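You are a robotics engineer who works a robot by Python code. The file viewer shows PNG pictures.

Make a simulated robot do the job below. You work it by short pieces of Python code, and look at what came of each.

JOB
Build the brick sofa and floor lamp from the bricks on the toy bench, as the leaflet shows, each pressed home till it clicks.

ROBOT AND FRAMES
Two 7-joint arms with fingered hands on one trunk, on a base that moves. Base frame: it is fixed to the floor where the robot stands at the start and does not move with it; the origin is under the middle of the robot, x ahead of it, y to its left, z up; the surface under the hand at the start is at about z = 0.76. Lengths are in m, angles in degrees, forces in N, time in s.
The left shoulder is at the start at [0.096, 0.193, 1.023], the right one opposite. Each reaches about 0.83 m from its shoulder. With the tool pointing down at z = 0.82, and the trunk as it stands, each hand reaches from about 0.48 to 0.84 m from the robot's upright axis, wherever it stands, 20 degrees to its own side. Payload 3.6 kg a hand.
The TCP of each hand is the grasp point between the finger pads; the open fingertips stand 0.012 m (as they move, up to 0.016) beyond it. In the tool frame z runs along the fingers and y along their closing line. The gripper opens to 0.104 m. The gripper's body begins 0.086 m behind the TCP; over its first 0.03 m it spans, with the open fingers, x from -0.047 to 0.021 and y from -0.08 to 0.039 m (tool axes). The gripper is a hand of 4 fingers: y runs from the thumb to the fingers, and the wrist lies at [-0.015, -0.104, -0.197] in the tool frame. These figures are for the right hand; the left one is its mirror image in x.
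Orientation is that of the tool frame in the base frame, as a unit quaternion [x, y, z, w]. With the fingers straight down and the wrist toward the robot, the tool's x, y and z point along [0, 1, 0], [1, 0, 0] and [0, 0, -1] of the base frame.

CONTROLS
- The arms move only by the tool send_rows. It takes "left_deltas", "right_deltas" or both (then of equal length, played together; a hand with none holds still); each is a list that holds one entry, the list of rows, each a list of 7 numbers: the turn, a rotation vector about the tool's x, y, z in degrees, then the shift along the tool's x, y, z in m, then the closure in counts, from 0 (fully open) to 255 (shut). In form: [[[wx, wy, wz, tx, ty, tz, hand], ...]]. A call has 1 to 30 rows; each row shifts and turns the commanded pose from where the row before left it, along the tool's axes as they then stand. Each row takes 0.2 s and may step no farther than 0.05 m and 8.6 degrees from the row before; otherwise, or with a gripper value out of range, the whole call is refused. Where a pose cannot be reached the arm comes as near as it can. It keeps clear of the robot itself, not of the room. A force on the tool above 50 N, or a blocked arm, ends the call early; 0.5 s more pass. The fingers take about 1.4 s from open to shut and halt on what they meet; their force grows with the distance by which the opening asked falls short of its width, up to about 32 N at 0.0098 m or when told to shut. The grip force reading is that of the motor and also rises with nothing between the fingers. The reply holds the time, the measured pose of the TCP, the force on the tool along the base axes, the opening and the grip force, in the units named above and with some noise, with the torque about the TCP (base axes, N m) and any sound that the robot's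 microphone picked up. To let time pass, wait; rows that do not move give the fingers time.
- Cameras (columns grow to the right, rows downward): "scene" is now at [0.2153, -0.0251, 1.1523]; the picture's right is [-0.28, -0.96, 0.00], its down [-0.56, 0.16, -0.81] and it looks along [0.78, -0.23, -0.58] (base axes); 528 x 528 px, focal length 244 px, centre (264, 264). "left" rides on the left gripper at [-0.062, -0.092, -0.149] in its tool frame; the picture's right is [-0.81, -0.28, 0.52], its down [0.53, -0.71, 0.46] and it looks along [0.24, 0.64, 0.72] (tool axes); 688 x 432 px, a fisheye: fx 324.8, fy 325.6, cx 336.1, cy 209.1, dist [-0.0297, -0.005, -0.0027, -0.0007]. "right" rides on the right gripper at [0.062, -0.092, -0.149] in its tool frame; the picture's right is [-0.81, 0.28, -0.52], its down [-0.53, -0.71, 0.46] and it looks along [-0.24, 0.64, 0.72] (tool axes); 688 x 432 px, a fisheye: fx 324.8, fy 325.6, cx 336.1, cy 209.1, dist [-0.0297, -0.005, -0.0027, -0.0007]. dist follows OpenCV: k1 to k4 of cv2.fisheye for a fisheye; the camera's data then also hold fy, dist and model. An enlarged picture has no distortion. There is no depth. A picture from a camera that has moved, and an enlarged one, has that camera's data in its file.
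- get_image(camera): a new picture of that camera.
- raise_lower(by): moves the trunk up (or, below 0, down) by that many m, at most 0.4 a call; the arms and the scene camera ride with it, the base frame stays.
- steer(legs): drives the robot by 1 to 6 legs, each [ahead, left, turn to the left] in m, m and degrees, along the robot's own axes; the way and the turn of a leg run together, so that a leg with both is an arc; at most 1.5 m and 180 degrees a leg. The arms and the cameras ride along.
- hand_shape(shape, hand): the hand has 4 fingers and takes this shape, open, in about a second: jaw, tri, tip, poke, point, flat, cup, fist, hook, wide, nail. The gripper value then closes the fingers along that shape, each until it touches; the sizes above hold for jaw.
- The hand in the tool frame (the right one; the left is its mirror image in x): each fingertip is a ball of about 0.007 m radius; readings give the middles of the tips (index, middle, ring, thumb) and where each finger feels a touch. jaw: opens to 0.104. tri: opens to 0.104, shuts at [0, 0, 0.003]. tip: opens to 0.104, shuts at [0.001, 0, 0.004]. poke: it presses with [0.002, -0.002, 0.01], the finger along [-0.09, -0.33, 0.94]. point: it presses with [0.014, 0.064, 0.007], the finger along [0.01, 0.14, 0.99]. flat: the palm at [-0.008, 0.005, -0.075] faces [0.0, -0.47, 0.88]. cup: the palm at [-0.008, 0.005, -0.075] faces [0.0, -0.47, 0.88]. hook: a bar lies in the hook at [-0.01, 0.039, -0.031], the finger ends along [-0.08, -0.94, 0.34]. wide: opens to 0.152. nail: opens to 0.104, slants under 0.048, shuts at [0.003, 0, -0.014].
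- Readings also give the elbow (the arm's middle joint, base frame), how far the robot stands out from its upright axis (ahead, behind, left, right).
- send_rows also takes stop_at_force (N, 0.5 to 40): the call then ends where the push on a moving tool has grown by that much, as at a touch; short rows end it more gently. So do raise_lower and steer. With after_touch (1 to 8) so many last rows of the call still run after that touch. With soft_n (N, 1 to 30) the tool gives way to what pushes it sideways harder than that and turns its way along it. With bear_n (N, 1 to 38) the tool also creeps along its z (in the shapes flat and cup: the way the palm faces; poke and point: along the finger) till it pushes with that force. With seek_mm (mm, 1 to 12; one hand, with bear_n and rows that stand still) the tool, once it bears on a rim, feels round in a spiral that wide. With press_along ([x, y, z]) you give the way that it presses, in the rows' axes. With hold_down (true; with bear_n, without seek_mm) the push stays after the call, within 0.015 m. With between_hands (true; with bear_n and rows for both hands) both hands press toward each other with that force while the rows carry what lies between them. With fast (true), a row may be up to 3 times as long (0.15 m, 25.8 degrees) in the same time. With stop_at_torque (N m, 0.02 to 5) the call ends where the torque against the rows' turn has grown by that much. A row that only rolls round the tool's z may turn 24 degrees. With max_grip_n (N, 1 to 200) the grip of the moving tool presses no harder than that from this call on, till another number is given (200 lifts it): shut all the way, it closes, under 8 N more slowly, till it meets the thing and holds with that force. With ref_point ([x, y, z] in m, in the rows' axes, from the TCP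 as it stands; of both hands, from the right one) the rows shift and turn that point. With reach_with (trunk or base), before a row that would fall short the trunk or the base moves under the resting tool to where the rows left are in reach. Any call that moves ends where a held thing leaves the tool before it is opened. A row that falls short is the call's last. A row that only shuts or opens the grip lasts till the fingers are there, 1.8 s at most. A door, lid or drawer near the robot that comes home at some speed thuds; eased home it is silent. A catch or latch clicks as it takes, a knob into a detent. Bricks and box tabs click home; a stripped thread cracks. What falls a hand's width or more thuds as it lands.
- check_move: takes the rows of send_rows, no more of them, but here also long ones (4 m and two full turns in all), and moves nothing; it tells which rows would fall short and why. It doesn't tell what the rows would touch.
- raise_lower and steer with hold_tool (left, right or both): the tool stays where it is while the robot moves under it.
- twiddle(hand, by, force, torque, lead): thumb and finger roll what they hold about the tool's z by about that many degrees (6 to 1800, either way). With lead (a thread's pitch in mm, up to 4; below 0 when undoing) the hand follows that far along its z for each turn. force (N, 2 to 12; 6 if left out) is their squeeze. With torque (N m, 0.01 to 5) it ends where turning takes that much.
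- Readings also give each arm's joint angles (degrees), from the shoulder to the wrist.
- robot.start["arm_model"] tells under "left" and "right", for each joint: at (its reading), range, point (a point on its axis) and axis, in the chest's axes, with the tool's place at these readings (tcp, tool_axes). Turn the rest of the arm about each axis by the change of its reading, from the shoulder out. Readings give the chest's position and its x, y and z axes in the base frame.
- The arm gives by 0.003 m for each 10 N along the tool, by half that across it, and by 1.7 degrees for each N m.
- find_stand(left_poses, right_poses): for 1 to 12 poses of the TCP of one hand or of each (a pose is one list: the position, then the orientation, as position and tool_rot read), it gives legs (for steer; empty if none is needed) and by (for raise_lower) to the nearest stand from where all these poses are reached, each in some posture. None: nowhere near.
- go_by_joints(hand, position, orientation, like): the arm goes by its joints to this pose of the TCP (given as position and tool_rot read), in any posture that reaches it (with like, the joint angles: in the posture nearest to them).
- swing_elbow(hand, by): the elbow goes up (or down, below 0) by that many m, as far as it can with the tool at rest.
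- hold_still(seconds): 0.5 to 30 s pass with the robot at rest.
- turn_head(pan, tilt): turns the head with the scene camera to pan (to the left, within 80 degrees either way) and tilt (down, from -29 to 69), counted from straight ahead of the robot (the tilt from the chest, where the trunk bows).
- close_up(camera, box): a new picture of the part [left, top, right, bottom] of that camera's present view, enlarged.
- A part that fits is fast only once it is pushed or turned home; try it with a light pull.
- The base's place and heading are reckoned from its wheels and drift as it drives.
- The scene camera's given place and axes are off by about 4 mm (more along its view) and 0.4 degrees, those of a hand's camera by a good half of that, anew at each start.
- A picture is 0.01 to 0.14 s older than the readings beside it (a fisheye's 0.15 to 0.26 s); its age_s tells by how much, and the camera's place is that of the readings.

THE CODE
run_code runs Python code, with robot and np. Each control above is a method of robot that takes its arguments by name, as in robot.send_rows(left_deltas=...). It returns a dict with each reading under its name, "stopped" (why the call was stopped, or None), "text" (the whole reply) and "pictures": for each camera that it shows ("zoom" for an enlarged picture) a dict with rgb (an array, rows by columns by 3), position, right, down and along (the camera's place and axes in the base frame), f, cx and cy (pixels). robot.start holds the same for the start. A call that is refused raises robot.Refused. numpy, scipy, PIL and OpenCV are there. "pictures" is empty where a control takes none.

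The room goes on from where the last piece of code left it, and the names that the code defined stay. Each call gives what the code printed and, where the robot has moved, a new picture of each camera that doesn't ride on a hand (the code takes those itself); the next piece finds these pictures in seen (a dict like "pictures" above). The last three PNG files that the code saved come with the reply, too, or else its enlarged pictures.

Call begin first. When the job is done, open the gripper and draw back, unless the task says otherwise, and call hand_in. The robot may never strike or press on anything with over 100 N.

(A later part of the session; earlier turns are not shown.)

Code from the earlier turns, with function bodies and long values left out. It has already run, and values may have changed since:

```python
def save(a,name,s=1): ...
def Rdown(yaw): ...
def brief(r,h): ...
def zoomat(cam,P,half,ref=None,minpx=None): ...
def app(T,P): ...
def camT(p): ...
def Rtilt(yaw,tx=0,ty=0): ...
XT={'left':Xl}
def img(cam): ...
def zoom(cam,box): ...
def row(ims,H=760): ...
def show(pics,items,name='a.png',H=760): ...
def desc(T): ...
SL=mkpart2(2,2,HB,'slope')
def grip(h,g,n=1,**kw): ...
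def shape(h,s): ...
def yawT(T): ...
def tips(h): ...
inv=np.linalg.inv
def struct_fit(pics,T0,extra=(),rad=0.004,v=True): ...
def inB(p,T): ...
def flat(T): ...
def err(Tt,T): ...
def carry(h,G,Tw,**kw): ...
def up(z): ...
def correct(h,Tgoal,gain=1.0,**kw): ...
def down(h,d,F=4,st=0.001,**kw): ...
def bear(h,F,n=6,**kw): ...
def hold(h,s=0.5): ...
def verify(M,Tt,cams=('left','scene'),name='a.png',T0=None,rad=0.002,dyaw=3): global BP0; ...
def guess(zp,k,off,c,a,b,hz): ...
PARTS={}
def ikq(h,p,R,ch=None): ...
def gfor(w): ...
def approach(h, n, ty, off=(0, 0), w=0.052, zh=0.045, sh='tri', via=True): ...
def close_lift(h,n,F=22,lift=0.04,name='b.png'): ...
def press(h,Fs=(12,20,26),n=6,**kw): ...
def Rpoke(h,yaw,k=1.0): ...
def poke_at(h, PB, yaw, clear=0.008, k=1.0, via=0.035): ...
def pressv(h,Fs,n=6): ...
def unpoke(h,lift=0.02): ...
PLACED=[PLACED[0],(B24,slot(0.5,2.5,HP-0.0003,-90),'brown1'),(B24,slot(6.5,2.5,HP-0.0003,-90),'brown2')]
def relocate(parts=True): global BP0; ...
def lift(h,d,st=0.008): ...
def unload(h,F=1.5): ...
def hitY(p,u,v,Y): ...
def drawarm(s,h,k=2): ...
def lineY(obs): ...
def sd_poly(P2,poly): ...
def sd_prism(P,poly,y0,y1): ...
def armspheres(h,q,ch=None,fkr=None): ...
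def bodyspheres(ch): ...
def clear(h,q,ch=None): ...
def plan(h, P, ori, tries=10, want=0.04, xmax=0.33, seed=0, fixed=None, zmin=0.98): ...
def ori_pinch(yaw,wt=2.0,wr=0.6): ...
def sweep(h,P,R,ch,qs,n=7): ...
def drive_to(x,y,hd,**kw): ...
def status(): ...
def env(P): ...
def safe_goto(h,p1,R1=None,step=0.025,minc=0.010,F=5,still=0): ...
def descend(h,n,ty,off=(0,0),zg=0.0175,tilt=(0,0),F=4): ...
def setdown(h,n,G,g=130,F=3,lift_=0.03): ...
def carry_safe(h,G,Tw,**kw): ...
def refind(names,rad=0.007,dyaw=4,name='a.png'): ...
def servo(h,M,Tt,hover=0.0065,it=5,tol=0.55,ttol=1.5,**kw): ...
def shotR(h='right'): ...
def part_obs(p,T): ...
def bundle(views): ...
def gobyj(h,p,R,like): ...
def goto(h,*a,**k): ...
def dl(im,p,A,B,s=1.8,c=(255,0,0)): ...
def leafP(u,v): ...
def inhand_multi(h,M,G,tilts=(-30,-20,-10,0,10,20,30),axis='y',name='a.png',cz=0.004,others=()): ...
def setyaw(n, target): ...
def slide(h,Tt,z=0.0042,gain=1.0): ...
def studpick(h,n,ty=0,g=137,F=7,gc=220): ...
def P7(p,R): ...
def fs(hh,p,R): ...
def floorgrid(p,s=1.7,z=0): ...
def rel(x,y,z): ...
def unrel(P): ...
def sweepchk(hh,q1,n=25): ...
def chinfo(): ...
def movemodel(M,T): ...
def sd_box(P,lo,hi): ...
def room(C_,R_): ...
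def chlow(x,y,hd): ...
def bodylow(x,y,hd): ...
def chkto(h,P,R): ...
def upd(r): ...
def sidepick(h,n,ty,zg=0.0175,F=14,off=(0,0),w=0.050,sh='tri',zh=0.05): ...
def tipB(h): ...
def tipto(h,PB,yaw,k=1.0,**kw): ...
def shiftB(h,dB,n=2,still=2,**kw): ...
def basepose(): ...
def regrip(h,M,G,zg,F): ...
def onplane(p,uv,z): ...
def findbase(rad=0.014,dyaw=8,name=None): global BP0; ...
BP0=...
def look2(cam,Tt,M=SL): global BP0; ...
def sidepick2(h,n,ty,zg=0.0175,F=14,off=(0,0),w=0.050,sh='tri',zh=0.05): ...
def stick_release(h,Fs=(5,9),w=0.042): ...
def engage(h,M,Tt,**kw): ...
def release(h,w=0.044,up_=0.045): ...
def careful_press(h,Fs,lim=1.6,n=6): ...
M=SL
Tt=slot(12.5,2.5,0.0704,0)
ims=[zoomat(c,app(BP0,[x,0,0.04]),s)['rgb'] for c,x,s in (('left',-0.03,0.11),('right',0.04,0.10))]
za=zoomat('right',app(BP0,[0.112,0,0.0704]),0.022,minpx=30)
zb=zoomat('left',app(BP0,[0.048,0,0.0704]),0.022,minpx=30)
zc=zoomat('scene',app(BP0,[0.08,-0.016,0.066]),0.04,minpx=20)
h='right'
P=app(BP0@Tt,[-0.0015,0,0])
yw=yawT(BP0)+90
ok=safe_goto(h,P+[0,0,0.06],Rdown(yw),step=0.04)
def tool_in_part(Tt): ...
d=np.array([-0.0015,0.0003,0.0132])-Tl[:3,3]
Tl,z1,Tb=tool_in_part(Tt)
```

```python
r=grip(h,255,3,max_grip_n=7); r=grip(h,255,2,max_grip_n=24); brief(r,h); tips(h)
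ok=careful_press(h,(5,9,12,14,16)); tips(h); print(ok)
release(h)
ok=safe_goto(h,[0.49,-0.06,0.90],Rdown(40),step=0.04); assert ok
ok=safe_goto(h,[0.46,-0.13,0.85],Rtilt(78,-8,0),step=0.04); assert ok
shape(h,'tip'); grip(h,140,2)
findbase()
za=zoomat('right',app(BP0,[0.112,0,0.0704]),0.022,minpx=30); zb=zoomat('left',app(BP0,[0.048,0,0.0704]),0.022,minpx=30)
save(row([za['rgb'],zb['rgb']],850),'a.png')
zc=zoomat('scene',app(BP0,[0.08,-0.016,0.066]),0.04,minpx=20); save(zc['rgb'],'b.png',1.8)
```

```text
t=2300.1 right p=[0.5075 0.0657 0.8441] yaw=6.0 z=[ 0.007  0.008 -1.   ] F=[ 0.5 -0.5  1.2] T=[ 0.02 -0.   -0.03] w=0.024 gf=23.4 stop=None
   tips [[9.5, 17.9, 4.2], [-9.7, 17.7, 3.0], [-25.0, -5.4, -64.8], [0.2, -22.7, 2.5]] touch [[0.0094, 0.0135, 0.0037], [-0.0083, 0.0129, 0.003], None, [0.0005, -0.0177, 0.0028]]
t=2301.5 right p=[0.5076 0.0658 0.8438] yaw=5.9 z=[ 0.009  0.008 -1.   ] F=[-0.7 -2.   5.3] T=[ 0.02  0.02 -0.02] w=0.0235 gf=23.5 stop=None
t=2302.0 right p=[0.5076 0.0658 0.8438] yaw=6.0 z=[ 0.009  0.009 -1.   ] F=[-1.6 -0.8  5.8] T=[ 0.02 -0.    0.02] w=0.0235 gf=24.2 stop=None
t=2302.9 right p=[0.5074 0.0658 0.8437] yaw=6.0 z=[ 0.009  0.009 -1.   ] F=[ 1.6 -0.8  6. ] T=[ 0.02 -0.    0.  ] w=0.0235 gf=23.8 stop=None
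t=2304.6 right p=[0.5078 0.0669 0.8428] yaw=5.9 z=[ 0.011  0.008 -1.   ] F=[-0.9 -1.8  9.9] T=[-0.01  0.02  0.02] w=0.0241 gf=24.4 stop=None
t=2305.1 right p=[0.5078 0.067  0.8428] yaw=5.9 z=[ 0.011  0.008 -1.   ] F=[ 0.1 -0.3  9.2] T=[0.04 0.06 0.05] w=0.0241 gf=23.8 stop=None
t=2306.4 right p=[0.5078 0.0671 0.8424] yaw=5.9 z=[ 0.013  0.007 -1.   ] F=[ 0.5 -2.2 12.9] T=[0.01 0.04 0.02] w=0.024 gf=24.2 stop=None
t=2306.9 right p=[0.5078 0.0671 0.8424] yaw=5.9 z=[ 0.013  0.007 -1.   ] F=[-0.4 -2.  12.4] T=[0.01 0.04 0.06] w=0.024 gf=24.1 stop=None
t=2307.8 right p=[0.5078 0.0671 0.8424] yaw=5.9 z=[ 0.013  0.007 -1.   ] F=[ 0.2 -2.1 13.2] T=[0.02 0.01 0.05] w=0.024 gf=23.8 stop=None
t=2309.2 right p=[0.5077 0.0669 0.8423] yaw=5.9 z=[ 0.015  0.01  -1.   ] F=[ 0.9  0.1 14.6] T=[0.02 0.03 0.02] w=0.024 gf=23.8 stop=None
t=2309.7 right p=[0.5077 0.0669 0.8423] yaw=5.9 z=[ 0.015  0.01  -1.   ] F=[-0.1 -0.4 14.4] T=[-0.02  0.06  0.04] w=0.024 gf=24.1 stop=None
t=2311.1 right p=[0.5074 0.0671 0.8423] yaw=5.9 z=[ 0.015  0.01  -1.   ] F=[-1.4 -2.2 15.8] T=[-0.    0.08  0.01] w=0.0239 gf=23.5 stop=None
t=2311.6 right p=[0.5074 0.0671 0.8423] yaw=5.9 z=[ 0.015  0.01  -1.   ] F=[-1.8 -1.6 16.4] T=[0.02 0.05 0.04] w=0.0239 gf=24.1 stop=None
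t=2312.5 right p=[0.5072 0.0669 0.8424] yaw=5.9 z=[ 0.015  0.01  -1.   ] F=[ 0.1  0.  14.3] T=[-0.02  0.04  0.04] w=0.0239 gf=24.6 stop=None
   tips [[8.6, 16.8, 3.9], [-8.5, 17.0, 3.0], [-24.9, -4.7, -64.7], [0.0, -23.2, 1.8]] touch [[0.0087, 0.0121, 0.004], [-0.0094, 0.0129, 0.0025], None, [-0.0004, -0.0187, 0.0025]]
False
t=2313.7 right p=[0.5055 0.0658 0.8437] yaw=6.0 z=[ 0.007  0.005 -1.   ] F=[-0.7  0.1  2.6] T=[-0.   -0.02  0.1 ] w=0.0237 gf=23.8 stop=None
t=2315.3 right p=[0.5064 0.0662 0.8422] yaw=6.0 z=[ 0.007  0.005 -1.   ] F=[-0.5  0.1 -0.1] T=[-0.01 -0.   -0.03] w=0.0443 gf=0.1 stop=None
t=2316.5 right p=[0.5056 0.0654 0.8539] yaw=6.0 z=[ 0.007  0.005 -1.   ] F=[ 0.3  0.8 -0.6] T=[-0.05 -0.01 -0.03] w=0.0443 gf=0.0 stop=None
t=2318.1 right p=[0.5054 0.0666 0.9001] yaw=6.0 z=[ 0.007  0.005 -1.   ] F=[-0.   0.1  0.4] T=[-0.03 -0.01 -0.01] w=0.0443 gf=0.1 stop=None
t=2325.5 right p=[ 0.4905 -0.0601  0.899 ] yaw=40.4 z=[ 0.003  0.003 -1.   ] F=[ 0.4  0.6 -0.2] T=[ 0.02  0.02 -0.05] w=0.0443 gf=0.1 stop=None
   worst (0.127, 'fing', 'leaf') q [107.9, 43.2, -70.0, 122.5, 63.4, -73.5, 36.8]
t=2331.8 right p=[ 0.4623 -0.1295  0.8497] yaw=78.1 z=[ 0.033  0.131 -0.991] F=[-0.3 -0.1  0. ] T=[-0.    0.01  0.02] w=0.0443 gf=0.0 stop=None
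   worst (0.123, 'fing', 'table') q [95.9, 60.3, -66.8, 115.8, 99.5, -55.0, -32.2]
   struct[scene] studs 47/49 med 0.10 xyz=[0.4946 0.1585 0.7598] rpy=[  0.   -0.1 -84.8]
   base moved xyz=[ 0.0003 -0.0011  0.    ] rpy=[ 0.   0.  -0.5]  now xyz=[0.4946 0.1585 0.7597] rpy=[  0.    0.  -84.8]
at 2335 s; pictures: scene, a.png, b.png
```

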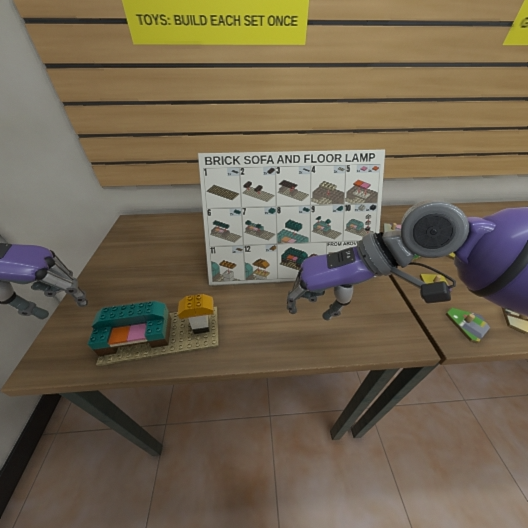

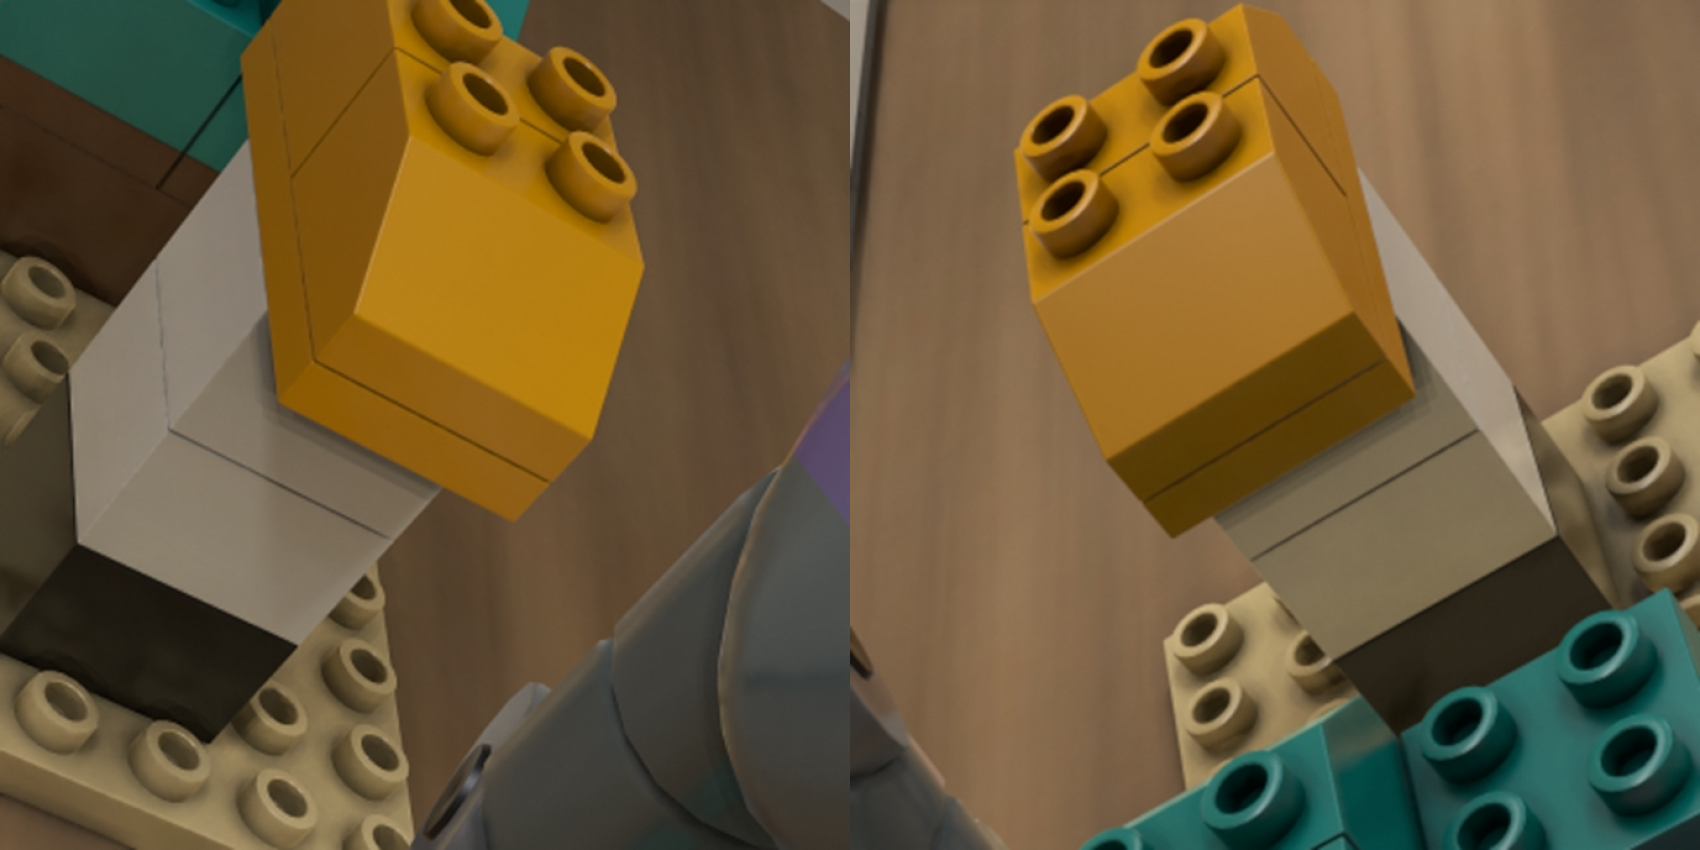

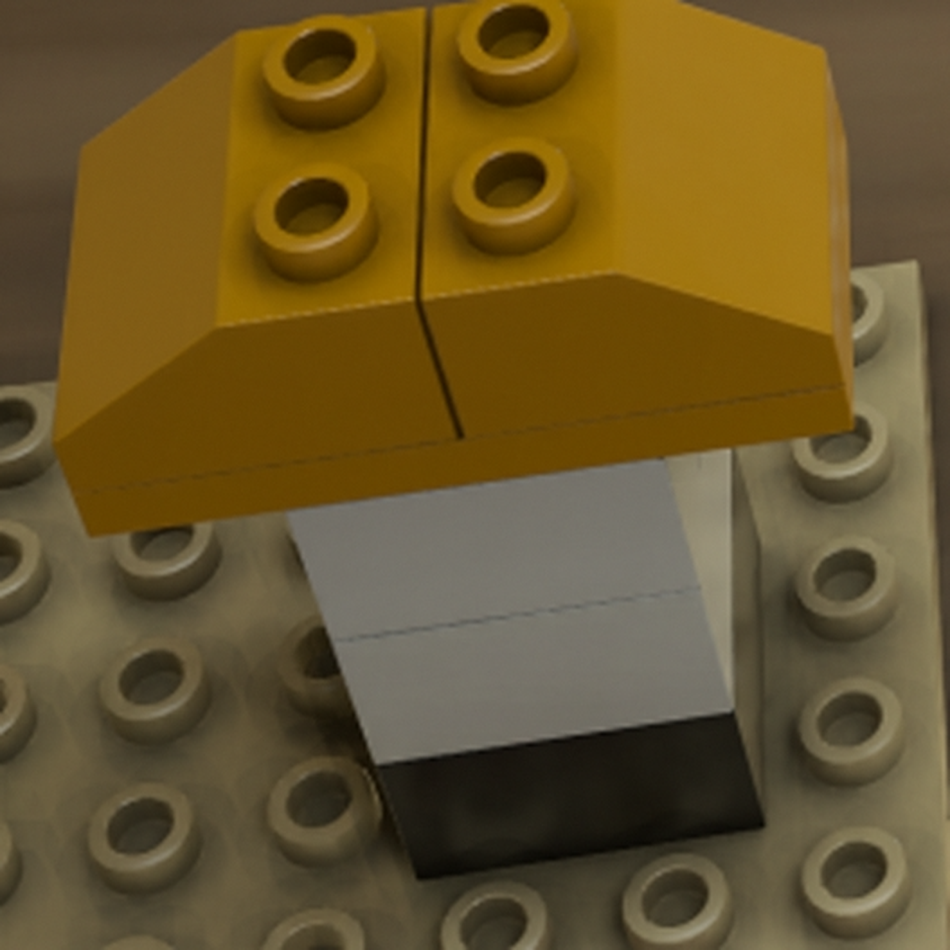

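```python
q=img('scene')
z1=zoomat('scene',app(BP0,[-0.082,-0.03,0.03]),0.042,q,minpx=20); z2=zoomat('scene',app(BP0,[-0.014,-0.03,0.03]),0.042,q,minpx=20)
save(row([z1['rgb'],z2['rgb']],900),'a.png')
ok=safe_goto('left',[0.49,0.41,0.85],Rtilt(-80,-8,0),step=0.04); assert ok
z3=zoomat('left',app(BP0,[-0.112,0,0.03]),0.05); z4=zoomat('right',app(BP0,[0.016,-0.005,0.03]),0.045,minpx=30)
save(row([z3['rgb'],z4['rgb']],900),'b.png')
```

```text
t=2341.4 left p=[0.4901 0.4102 0.8493] yaw=-79.8 z=[ 0.026 -0.14  -0.99 ] F=[-0.1 -0.4  0.5] T=[ 0.04 -0.01  0.01] w=0.0463 gf=0.0 stop=None
   worst (0.123, 'fing', 'table') q [85.9, 69.3, -44.7, 63.3, 119.9, -92.7, -88.8]
at 2341 s; pictures: scene, a.png, b.png
```

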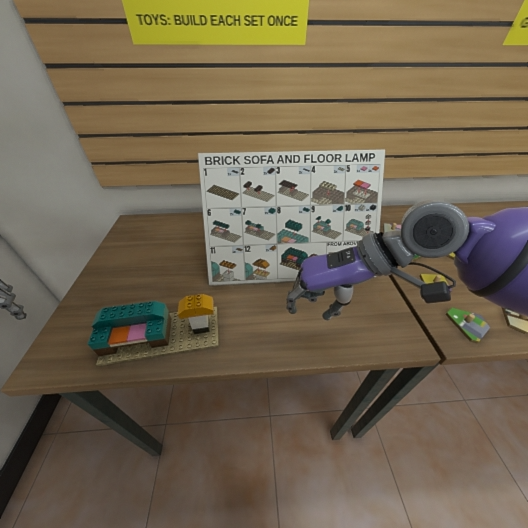

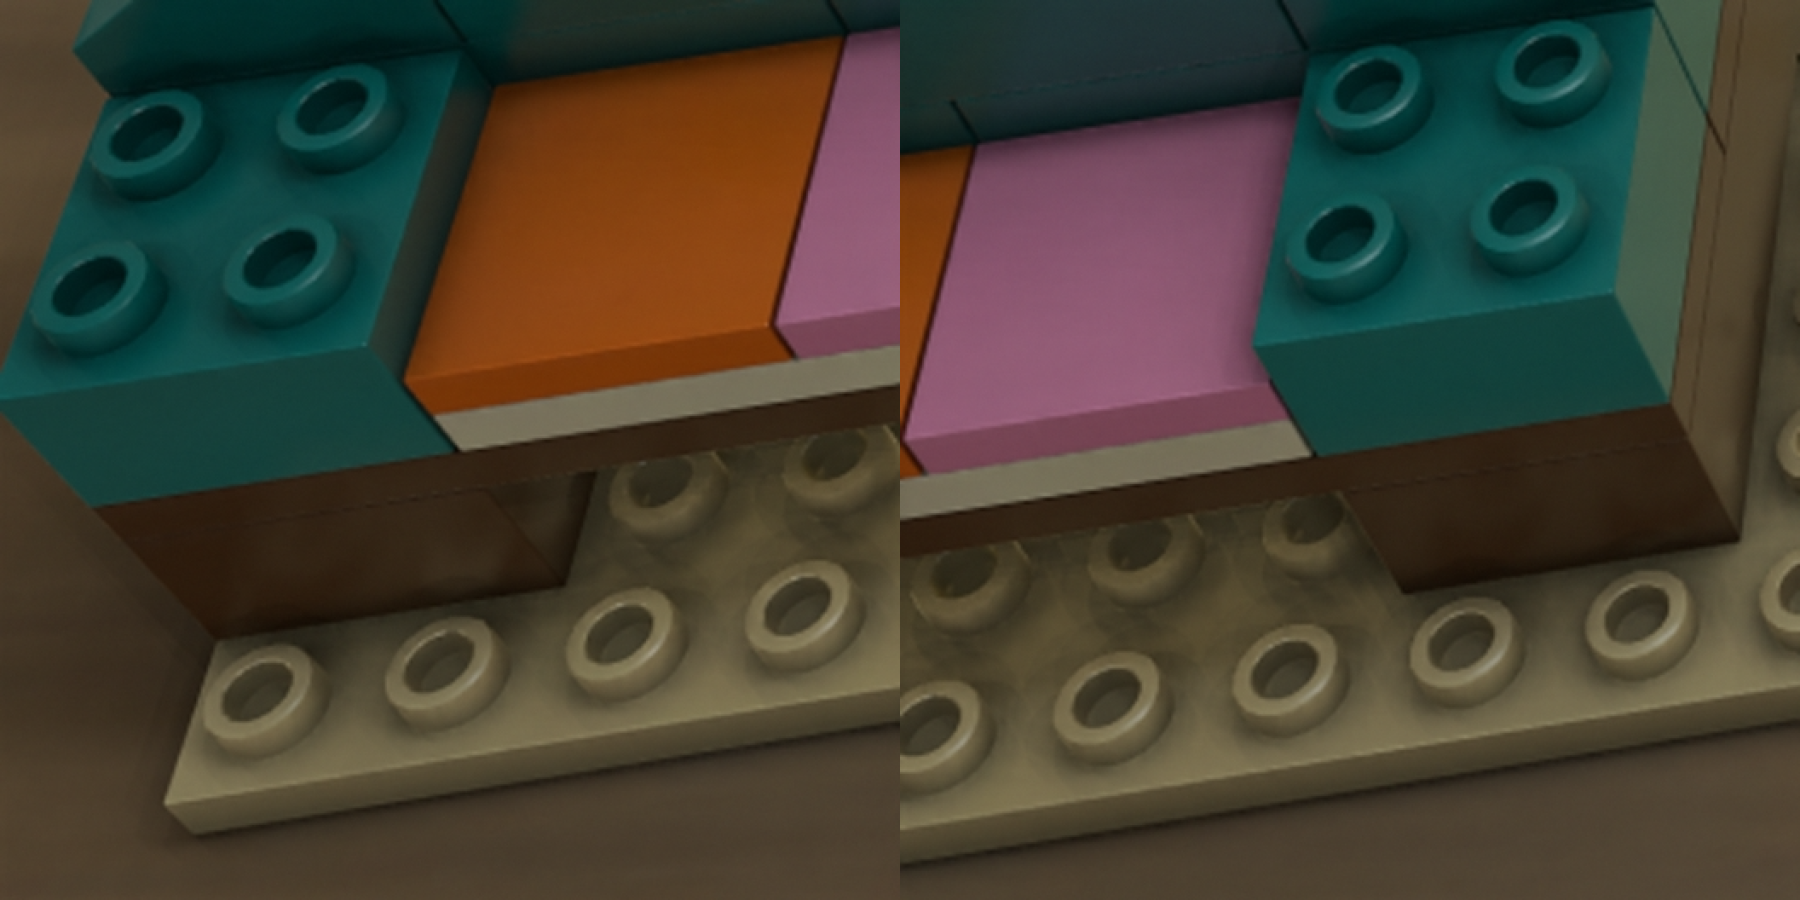

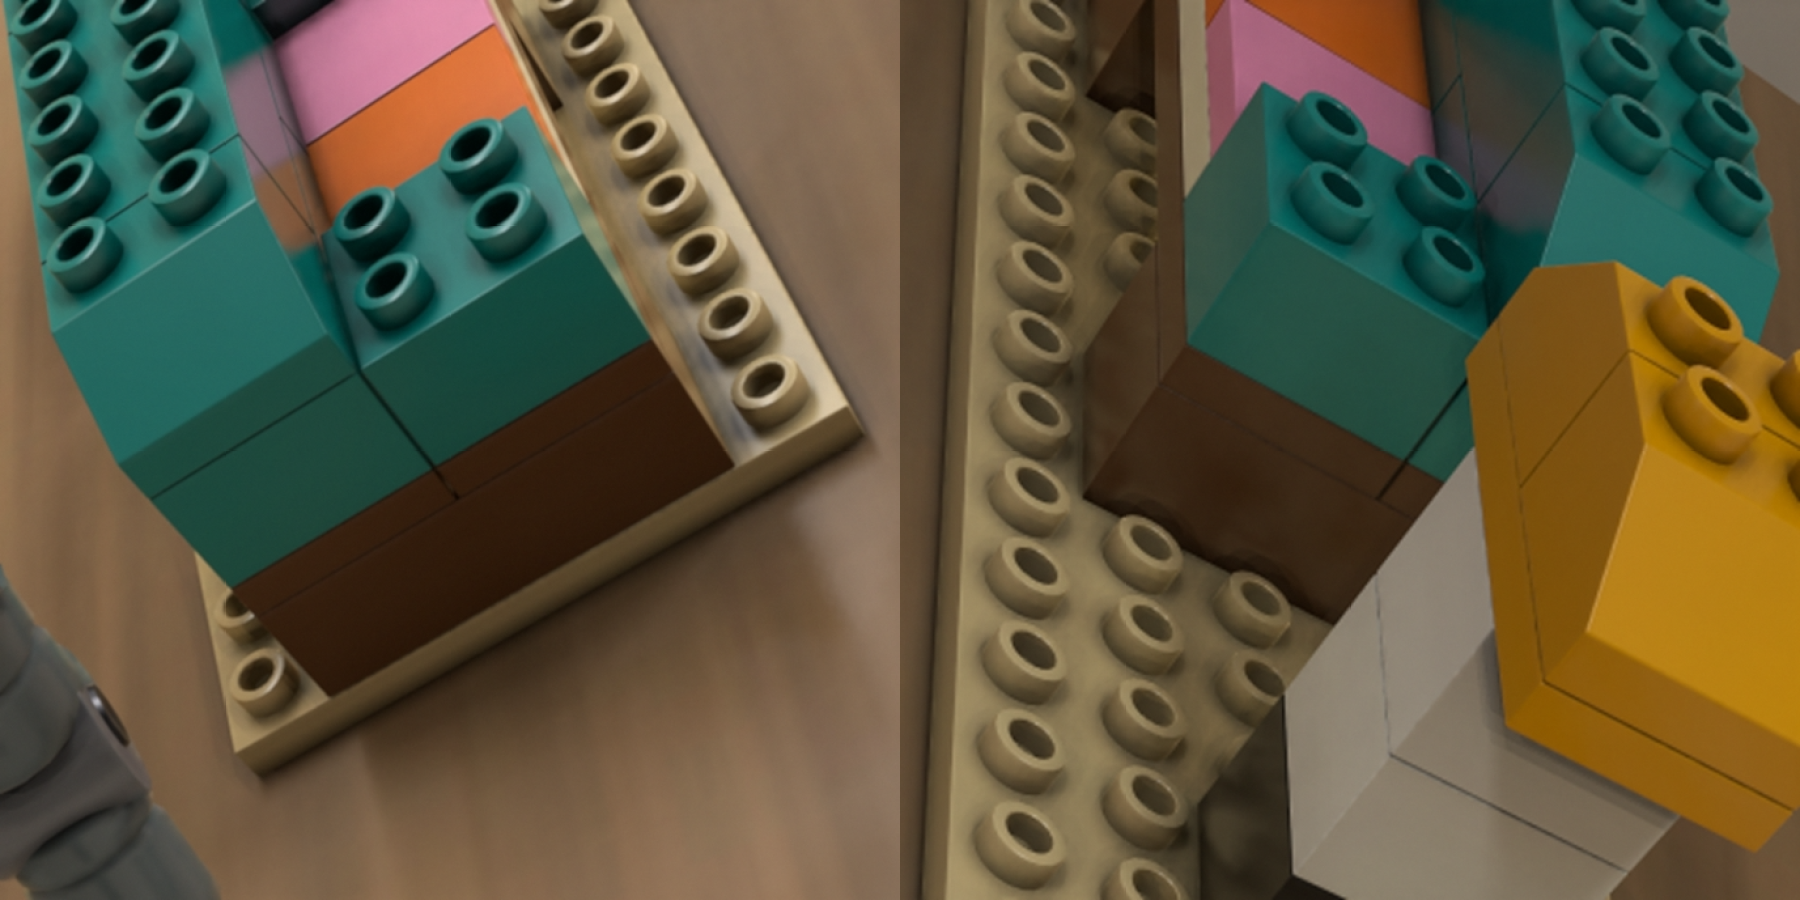

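```python
ok=safe_goto('left',[0.43,0.40,0.96],Rdown(-50),step=0.05); print(ok)
ok=safe_goto('right',[0.41,-0.33,0.96],Rdown(45),step=0.05); print(ok)
for hh in ('left','right'):
    shape(hh,'jaw'); r=grip(hh,0,2,max_grip_n=200); brief(r,hh)
r=hold('left',3); status()
findbase()
q=img('scene'); z1=zoomat('scene',app(BP0,[0,0,0.035]),0.15,q); z2=zoom('scene',[272,228,332,288]); z3=zoom('scene',[195,125,390,320])
save(row([z1['rgb'],z2['rgb']],850),'a.png'); save(z3['rgb'],'b.png',2)
```

```text
t=2348.7 left p=[0.4303 0.3986 0.9604] yaw=-50.3 z=[ 0.001  0.006 -1.   ] F=[ 0.  -0.1 -0.3] T=[ 0.    0.01 -0.01] w=0.0463 gf=0.0 stop=None
   worst (0.145, 'fing', 'table') q [87.2, 96.3, -44.7, 99.9, 121.5, -72.3, -47.0]
True
t=2359.9 right p=[ 0.4109 -0.3297  0.9596] yaw=45.1 z=[-0.005 -0.003 -1.   ] F=[-0.3 -0.1 -0.9] T=[0.01 0.   0.  ] w=0.047 gf=0.0 stop=None
   worst (0.144, 'fing', 'table') q [99.9, 95.8, -53.9, 122.9, 109.8, -64.2, -18.1]
True
t=2361.6 left p=[0.4303 0.3987 0.9604] yaw=-50.3 z=[-0.     0.004 -1.   ] F=[-0.3 -0.5 -0.2] T=[-0.04 -0.02  0.03] w=0.097 gf=0.0 stop=None
t=2363.6 right p=[ 0.4108 -0.3296  0.9596] yaw=45.1 z=[-0.005 -0.003 -1.   ] F=[0.1 0.  0.6] T=[-0.02  0.   -0.02] w=0.0961 gf=0.0 stop=None
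t=2366.9 left p=[0.4303 0.3987 0.9604] yaw=-50.3 z=[-0.     0.004 -1.   ] F=[0.5 0.3 0.2] T=[-0.01  0.02  0.01] w=0.097 gf=0.1 stop=None
   left [0.4303 0.3987 0.9604] [87.1, 96.3, -44.6, 99.8, 121.5, -72.3, -47.0] (0.228, 'fing', 'table')
   right [ 0.4108 -0.3296  0.9596] [99.9, 95.7, -53.9, 123.0, 109.8, -64.2, -18.1] (0.228, 'fing', 'table')
   body [0.4643 0.4729 0.6439 0.3307] [ 0.0713 -0.0194  1.0984]
   struct[scene] studs 46/48 med 0.10 xyz=[0.4946 0.1584 0.7599] rpy=[  0.   -0.1 -84.8]
   base moved xyz=[0.0001 0.     0.    ] rpy=[0. 0. 0.]  now xyz=[0.4946 0.1584 0.7597] rpy=[  0.    0.  -84.8]
at 2372 s; pictures: scene, a.png, b.png
```

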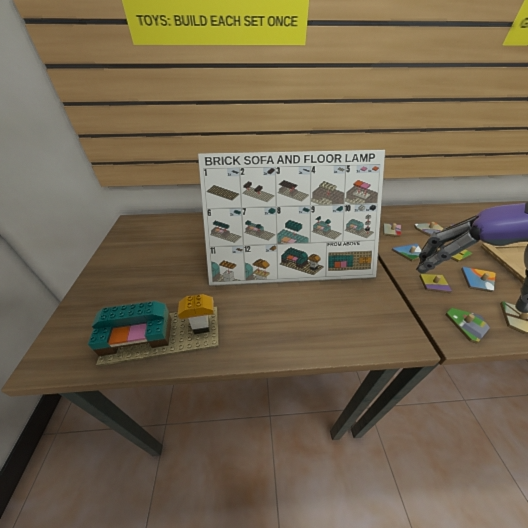

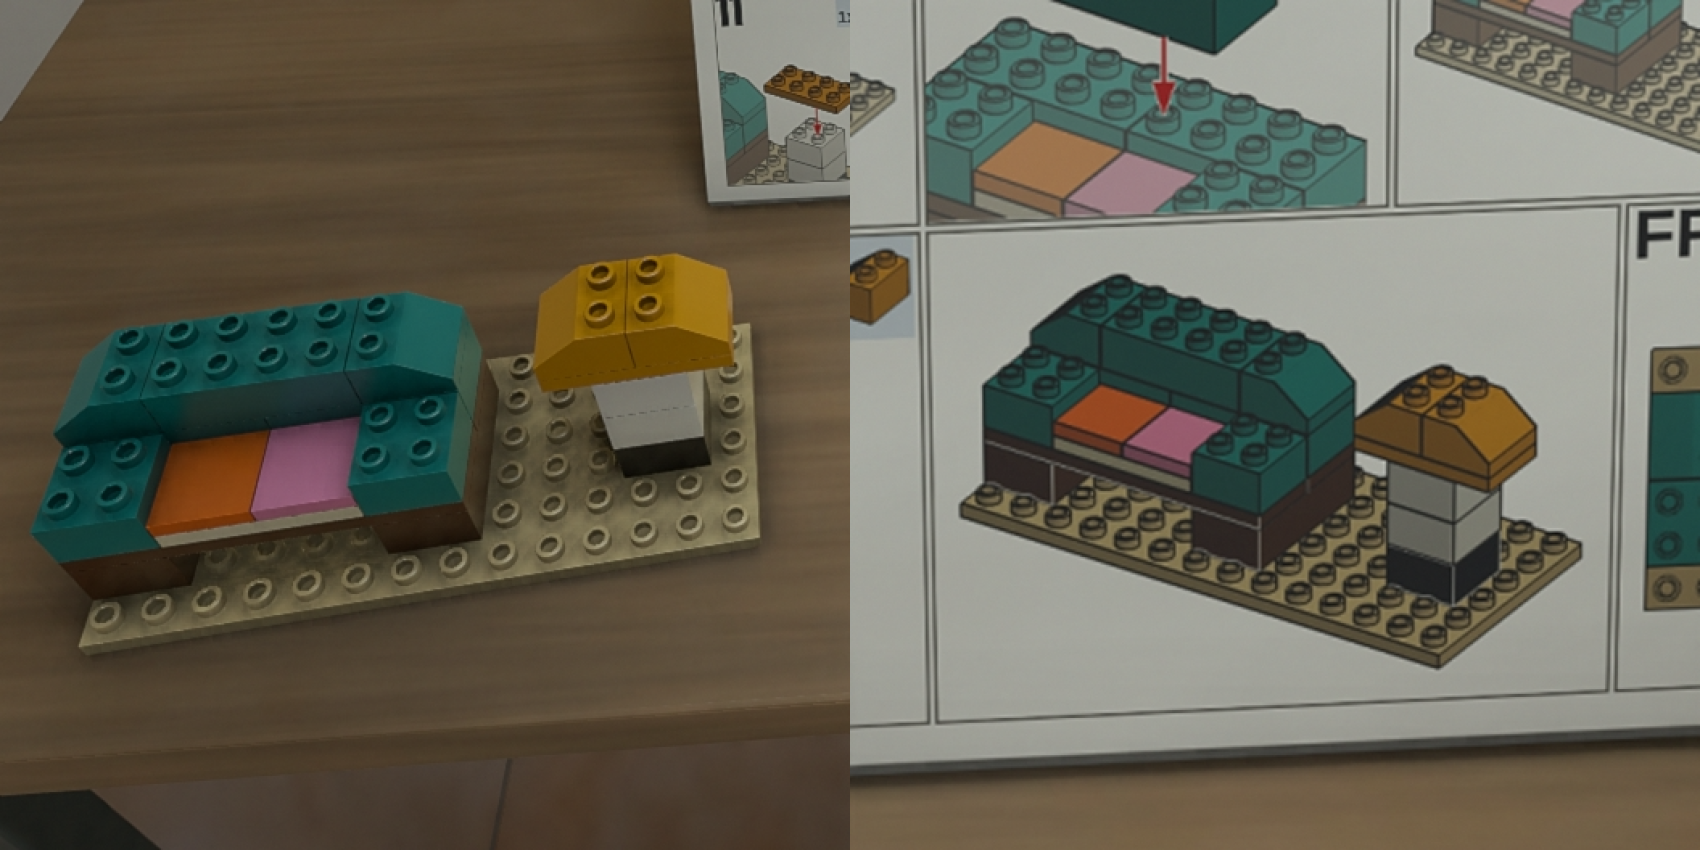

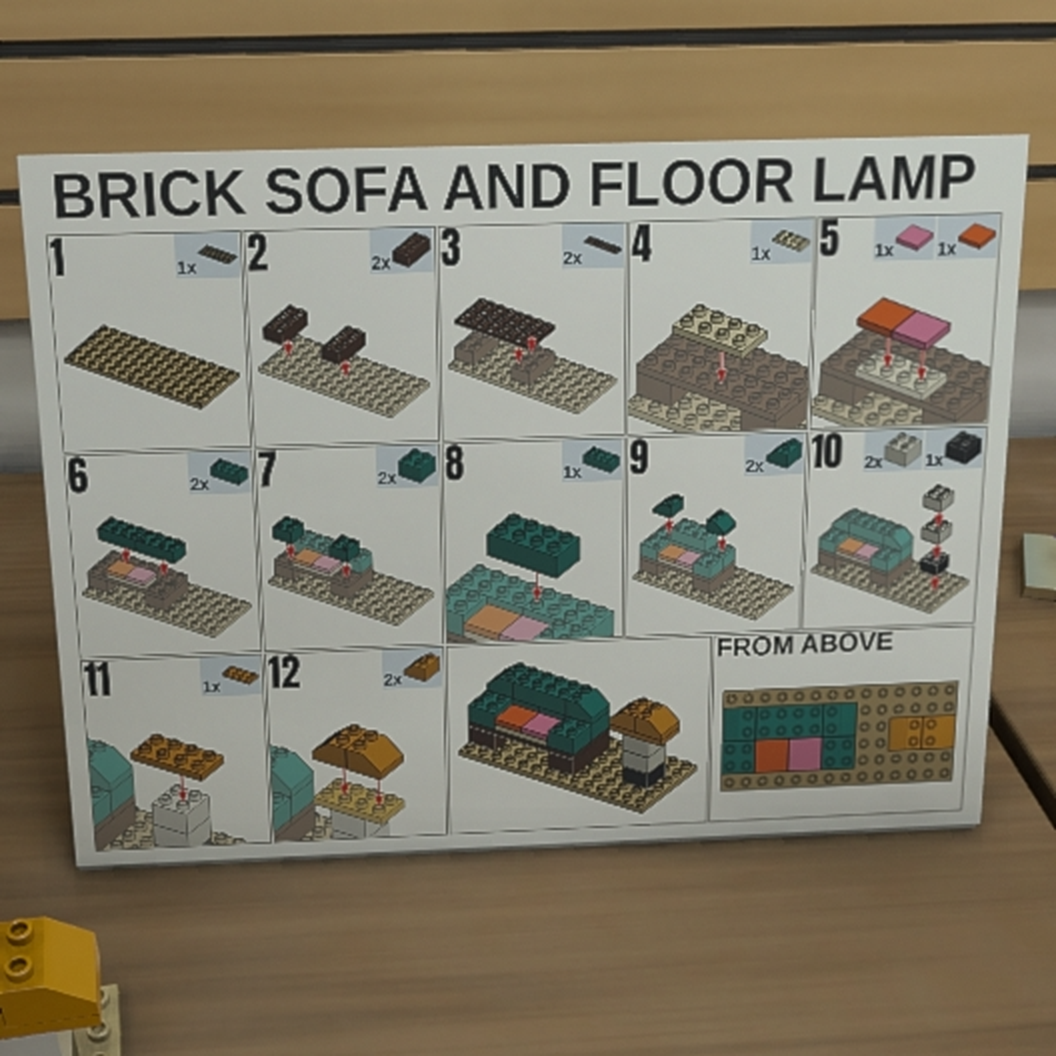

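Request:
hand_in()

```text
Handed in.
```

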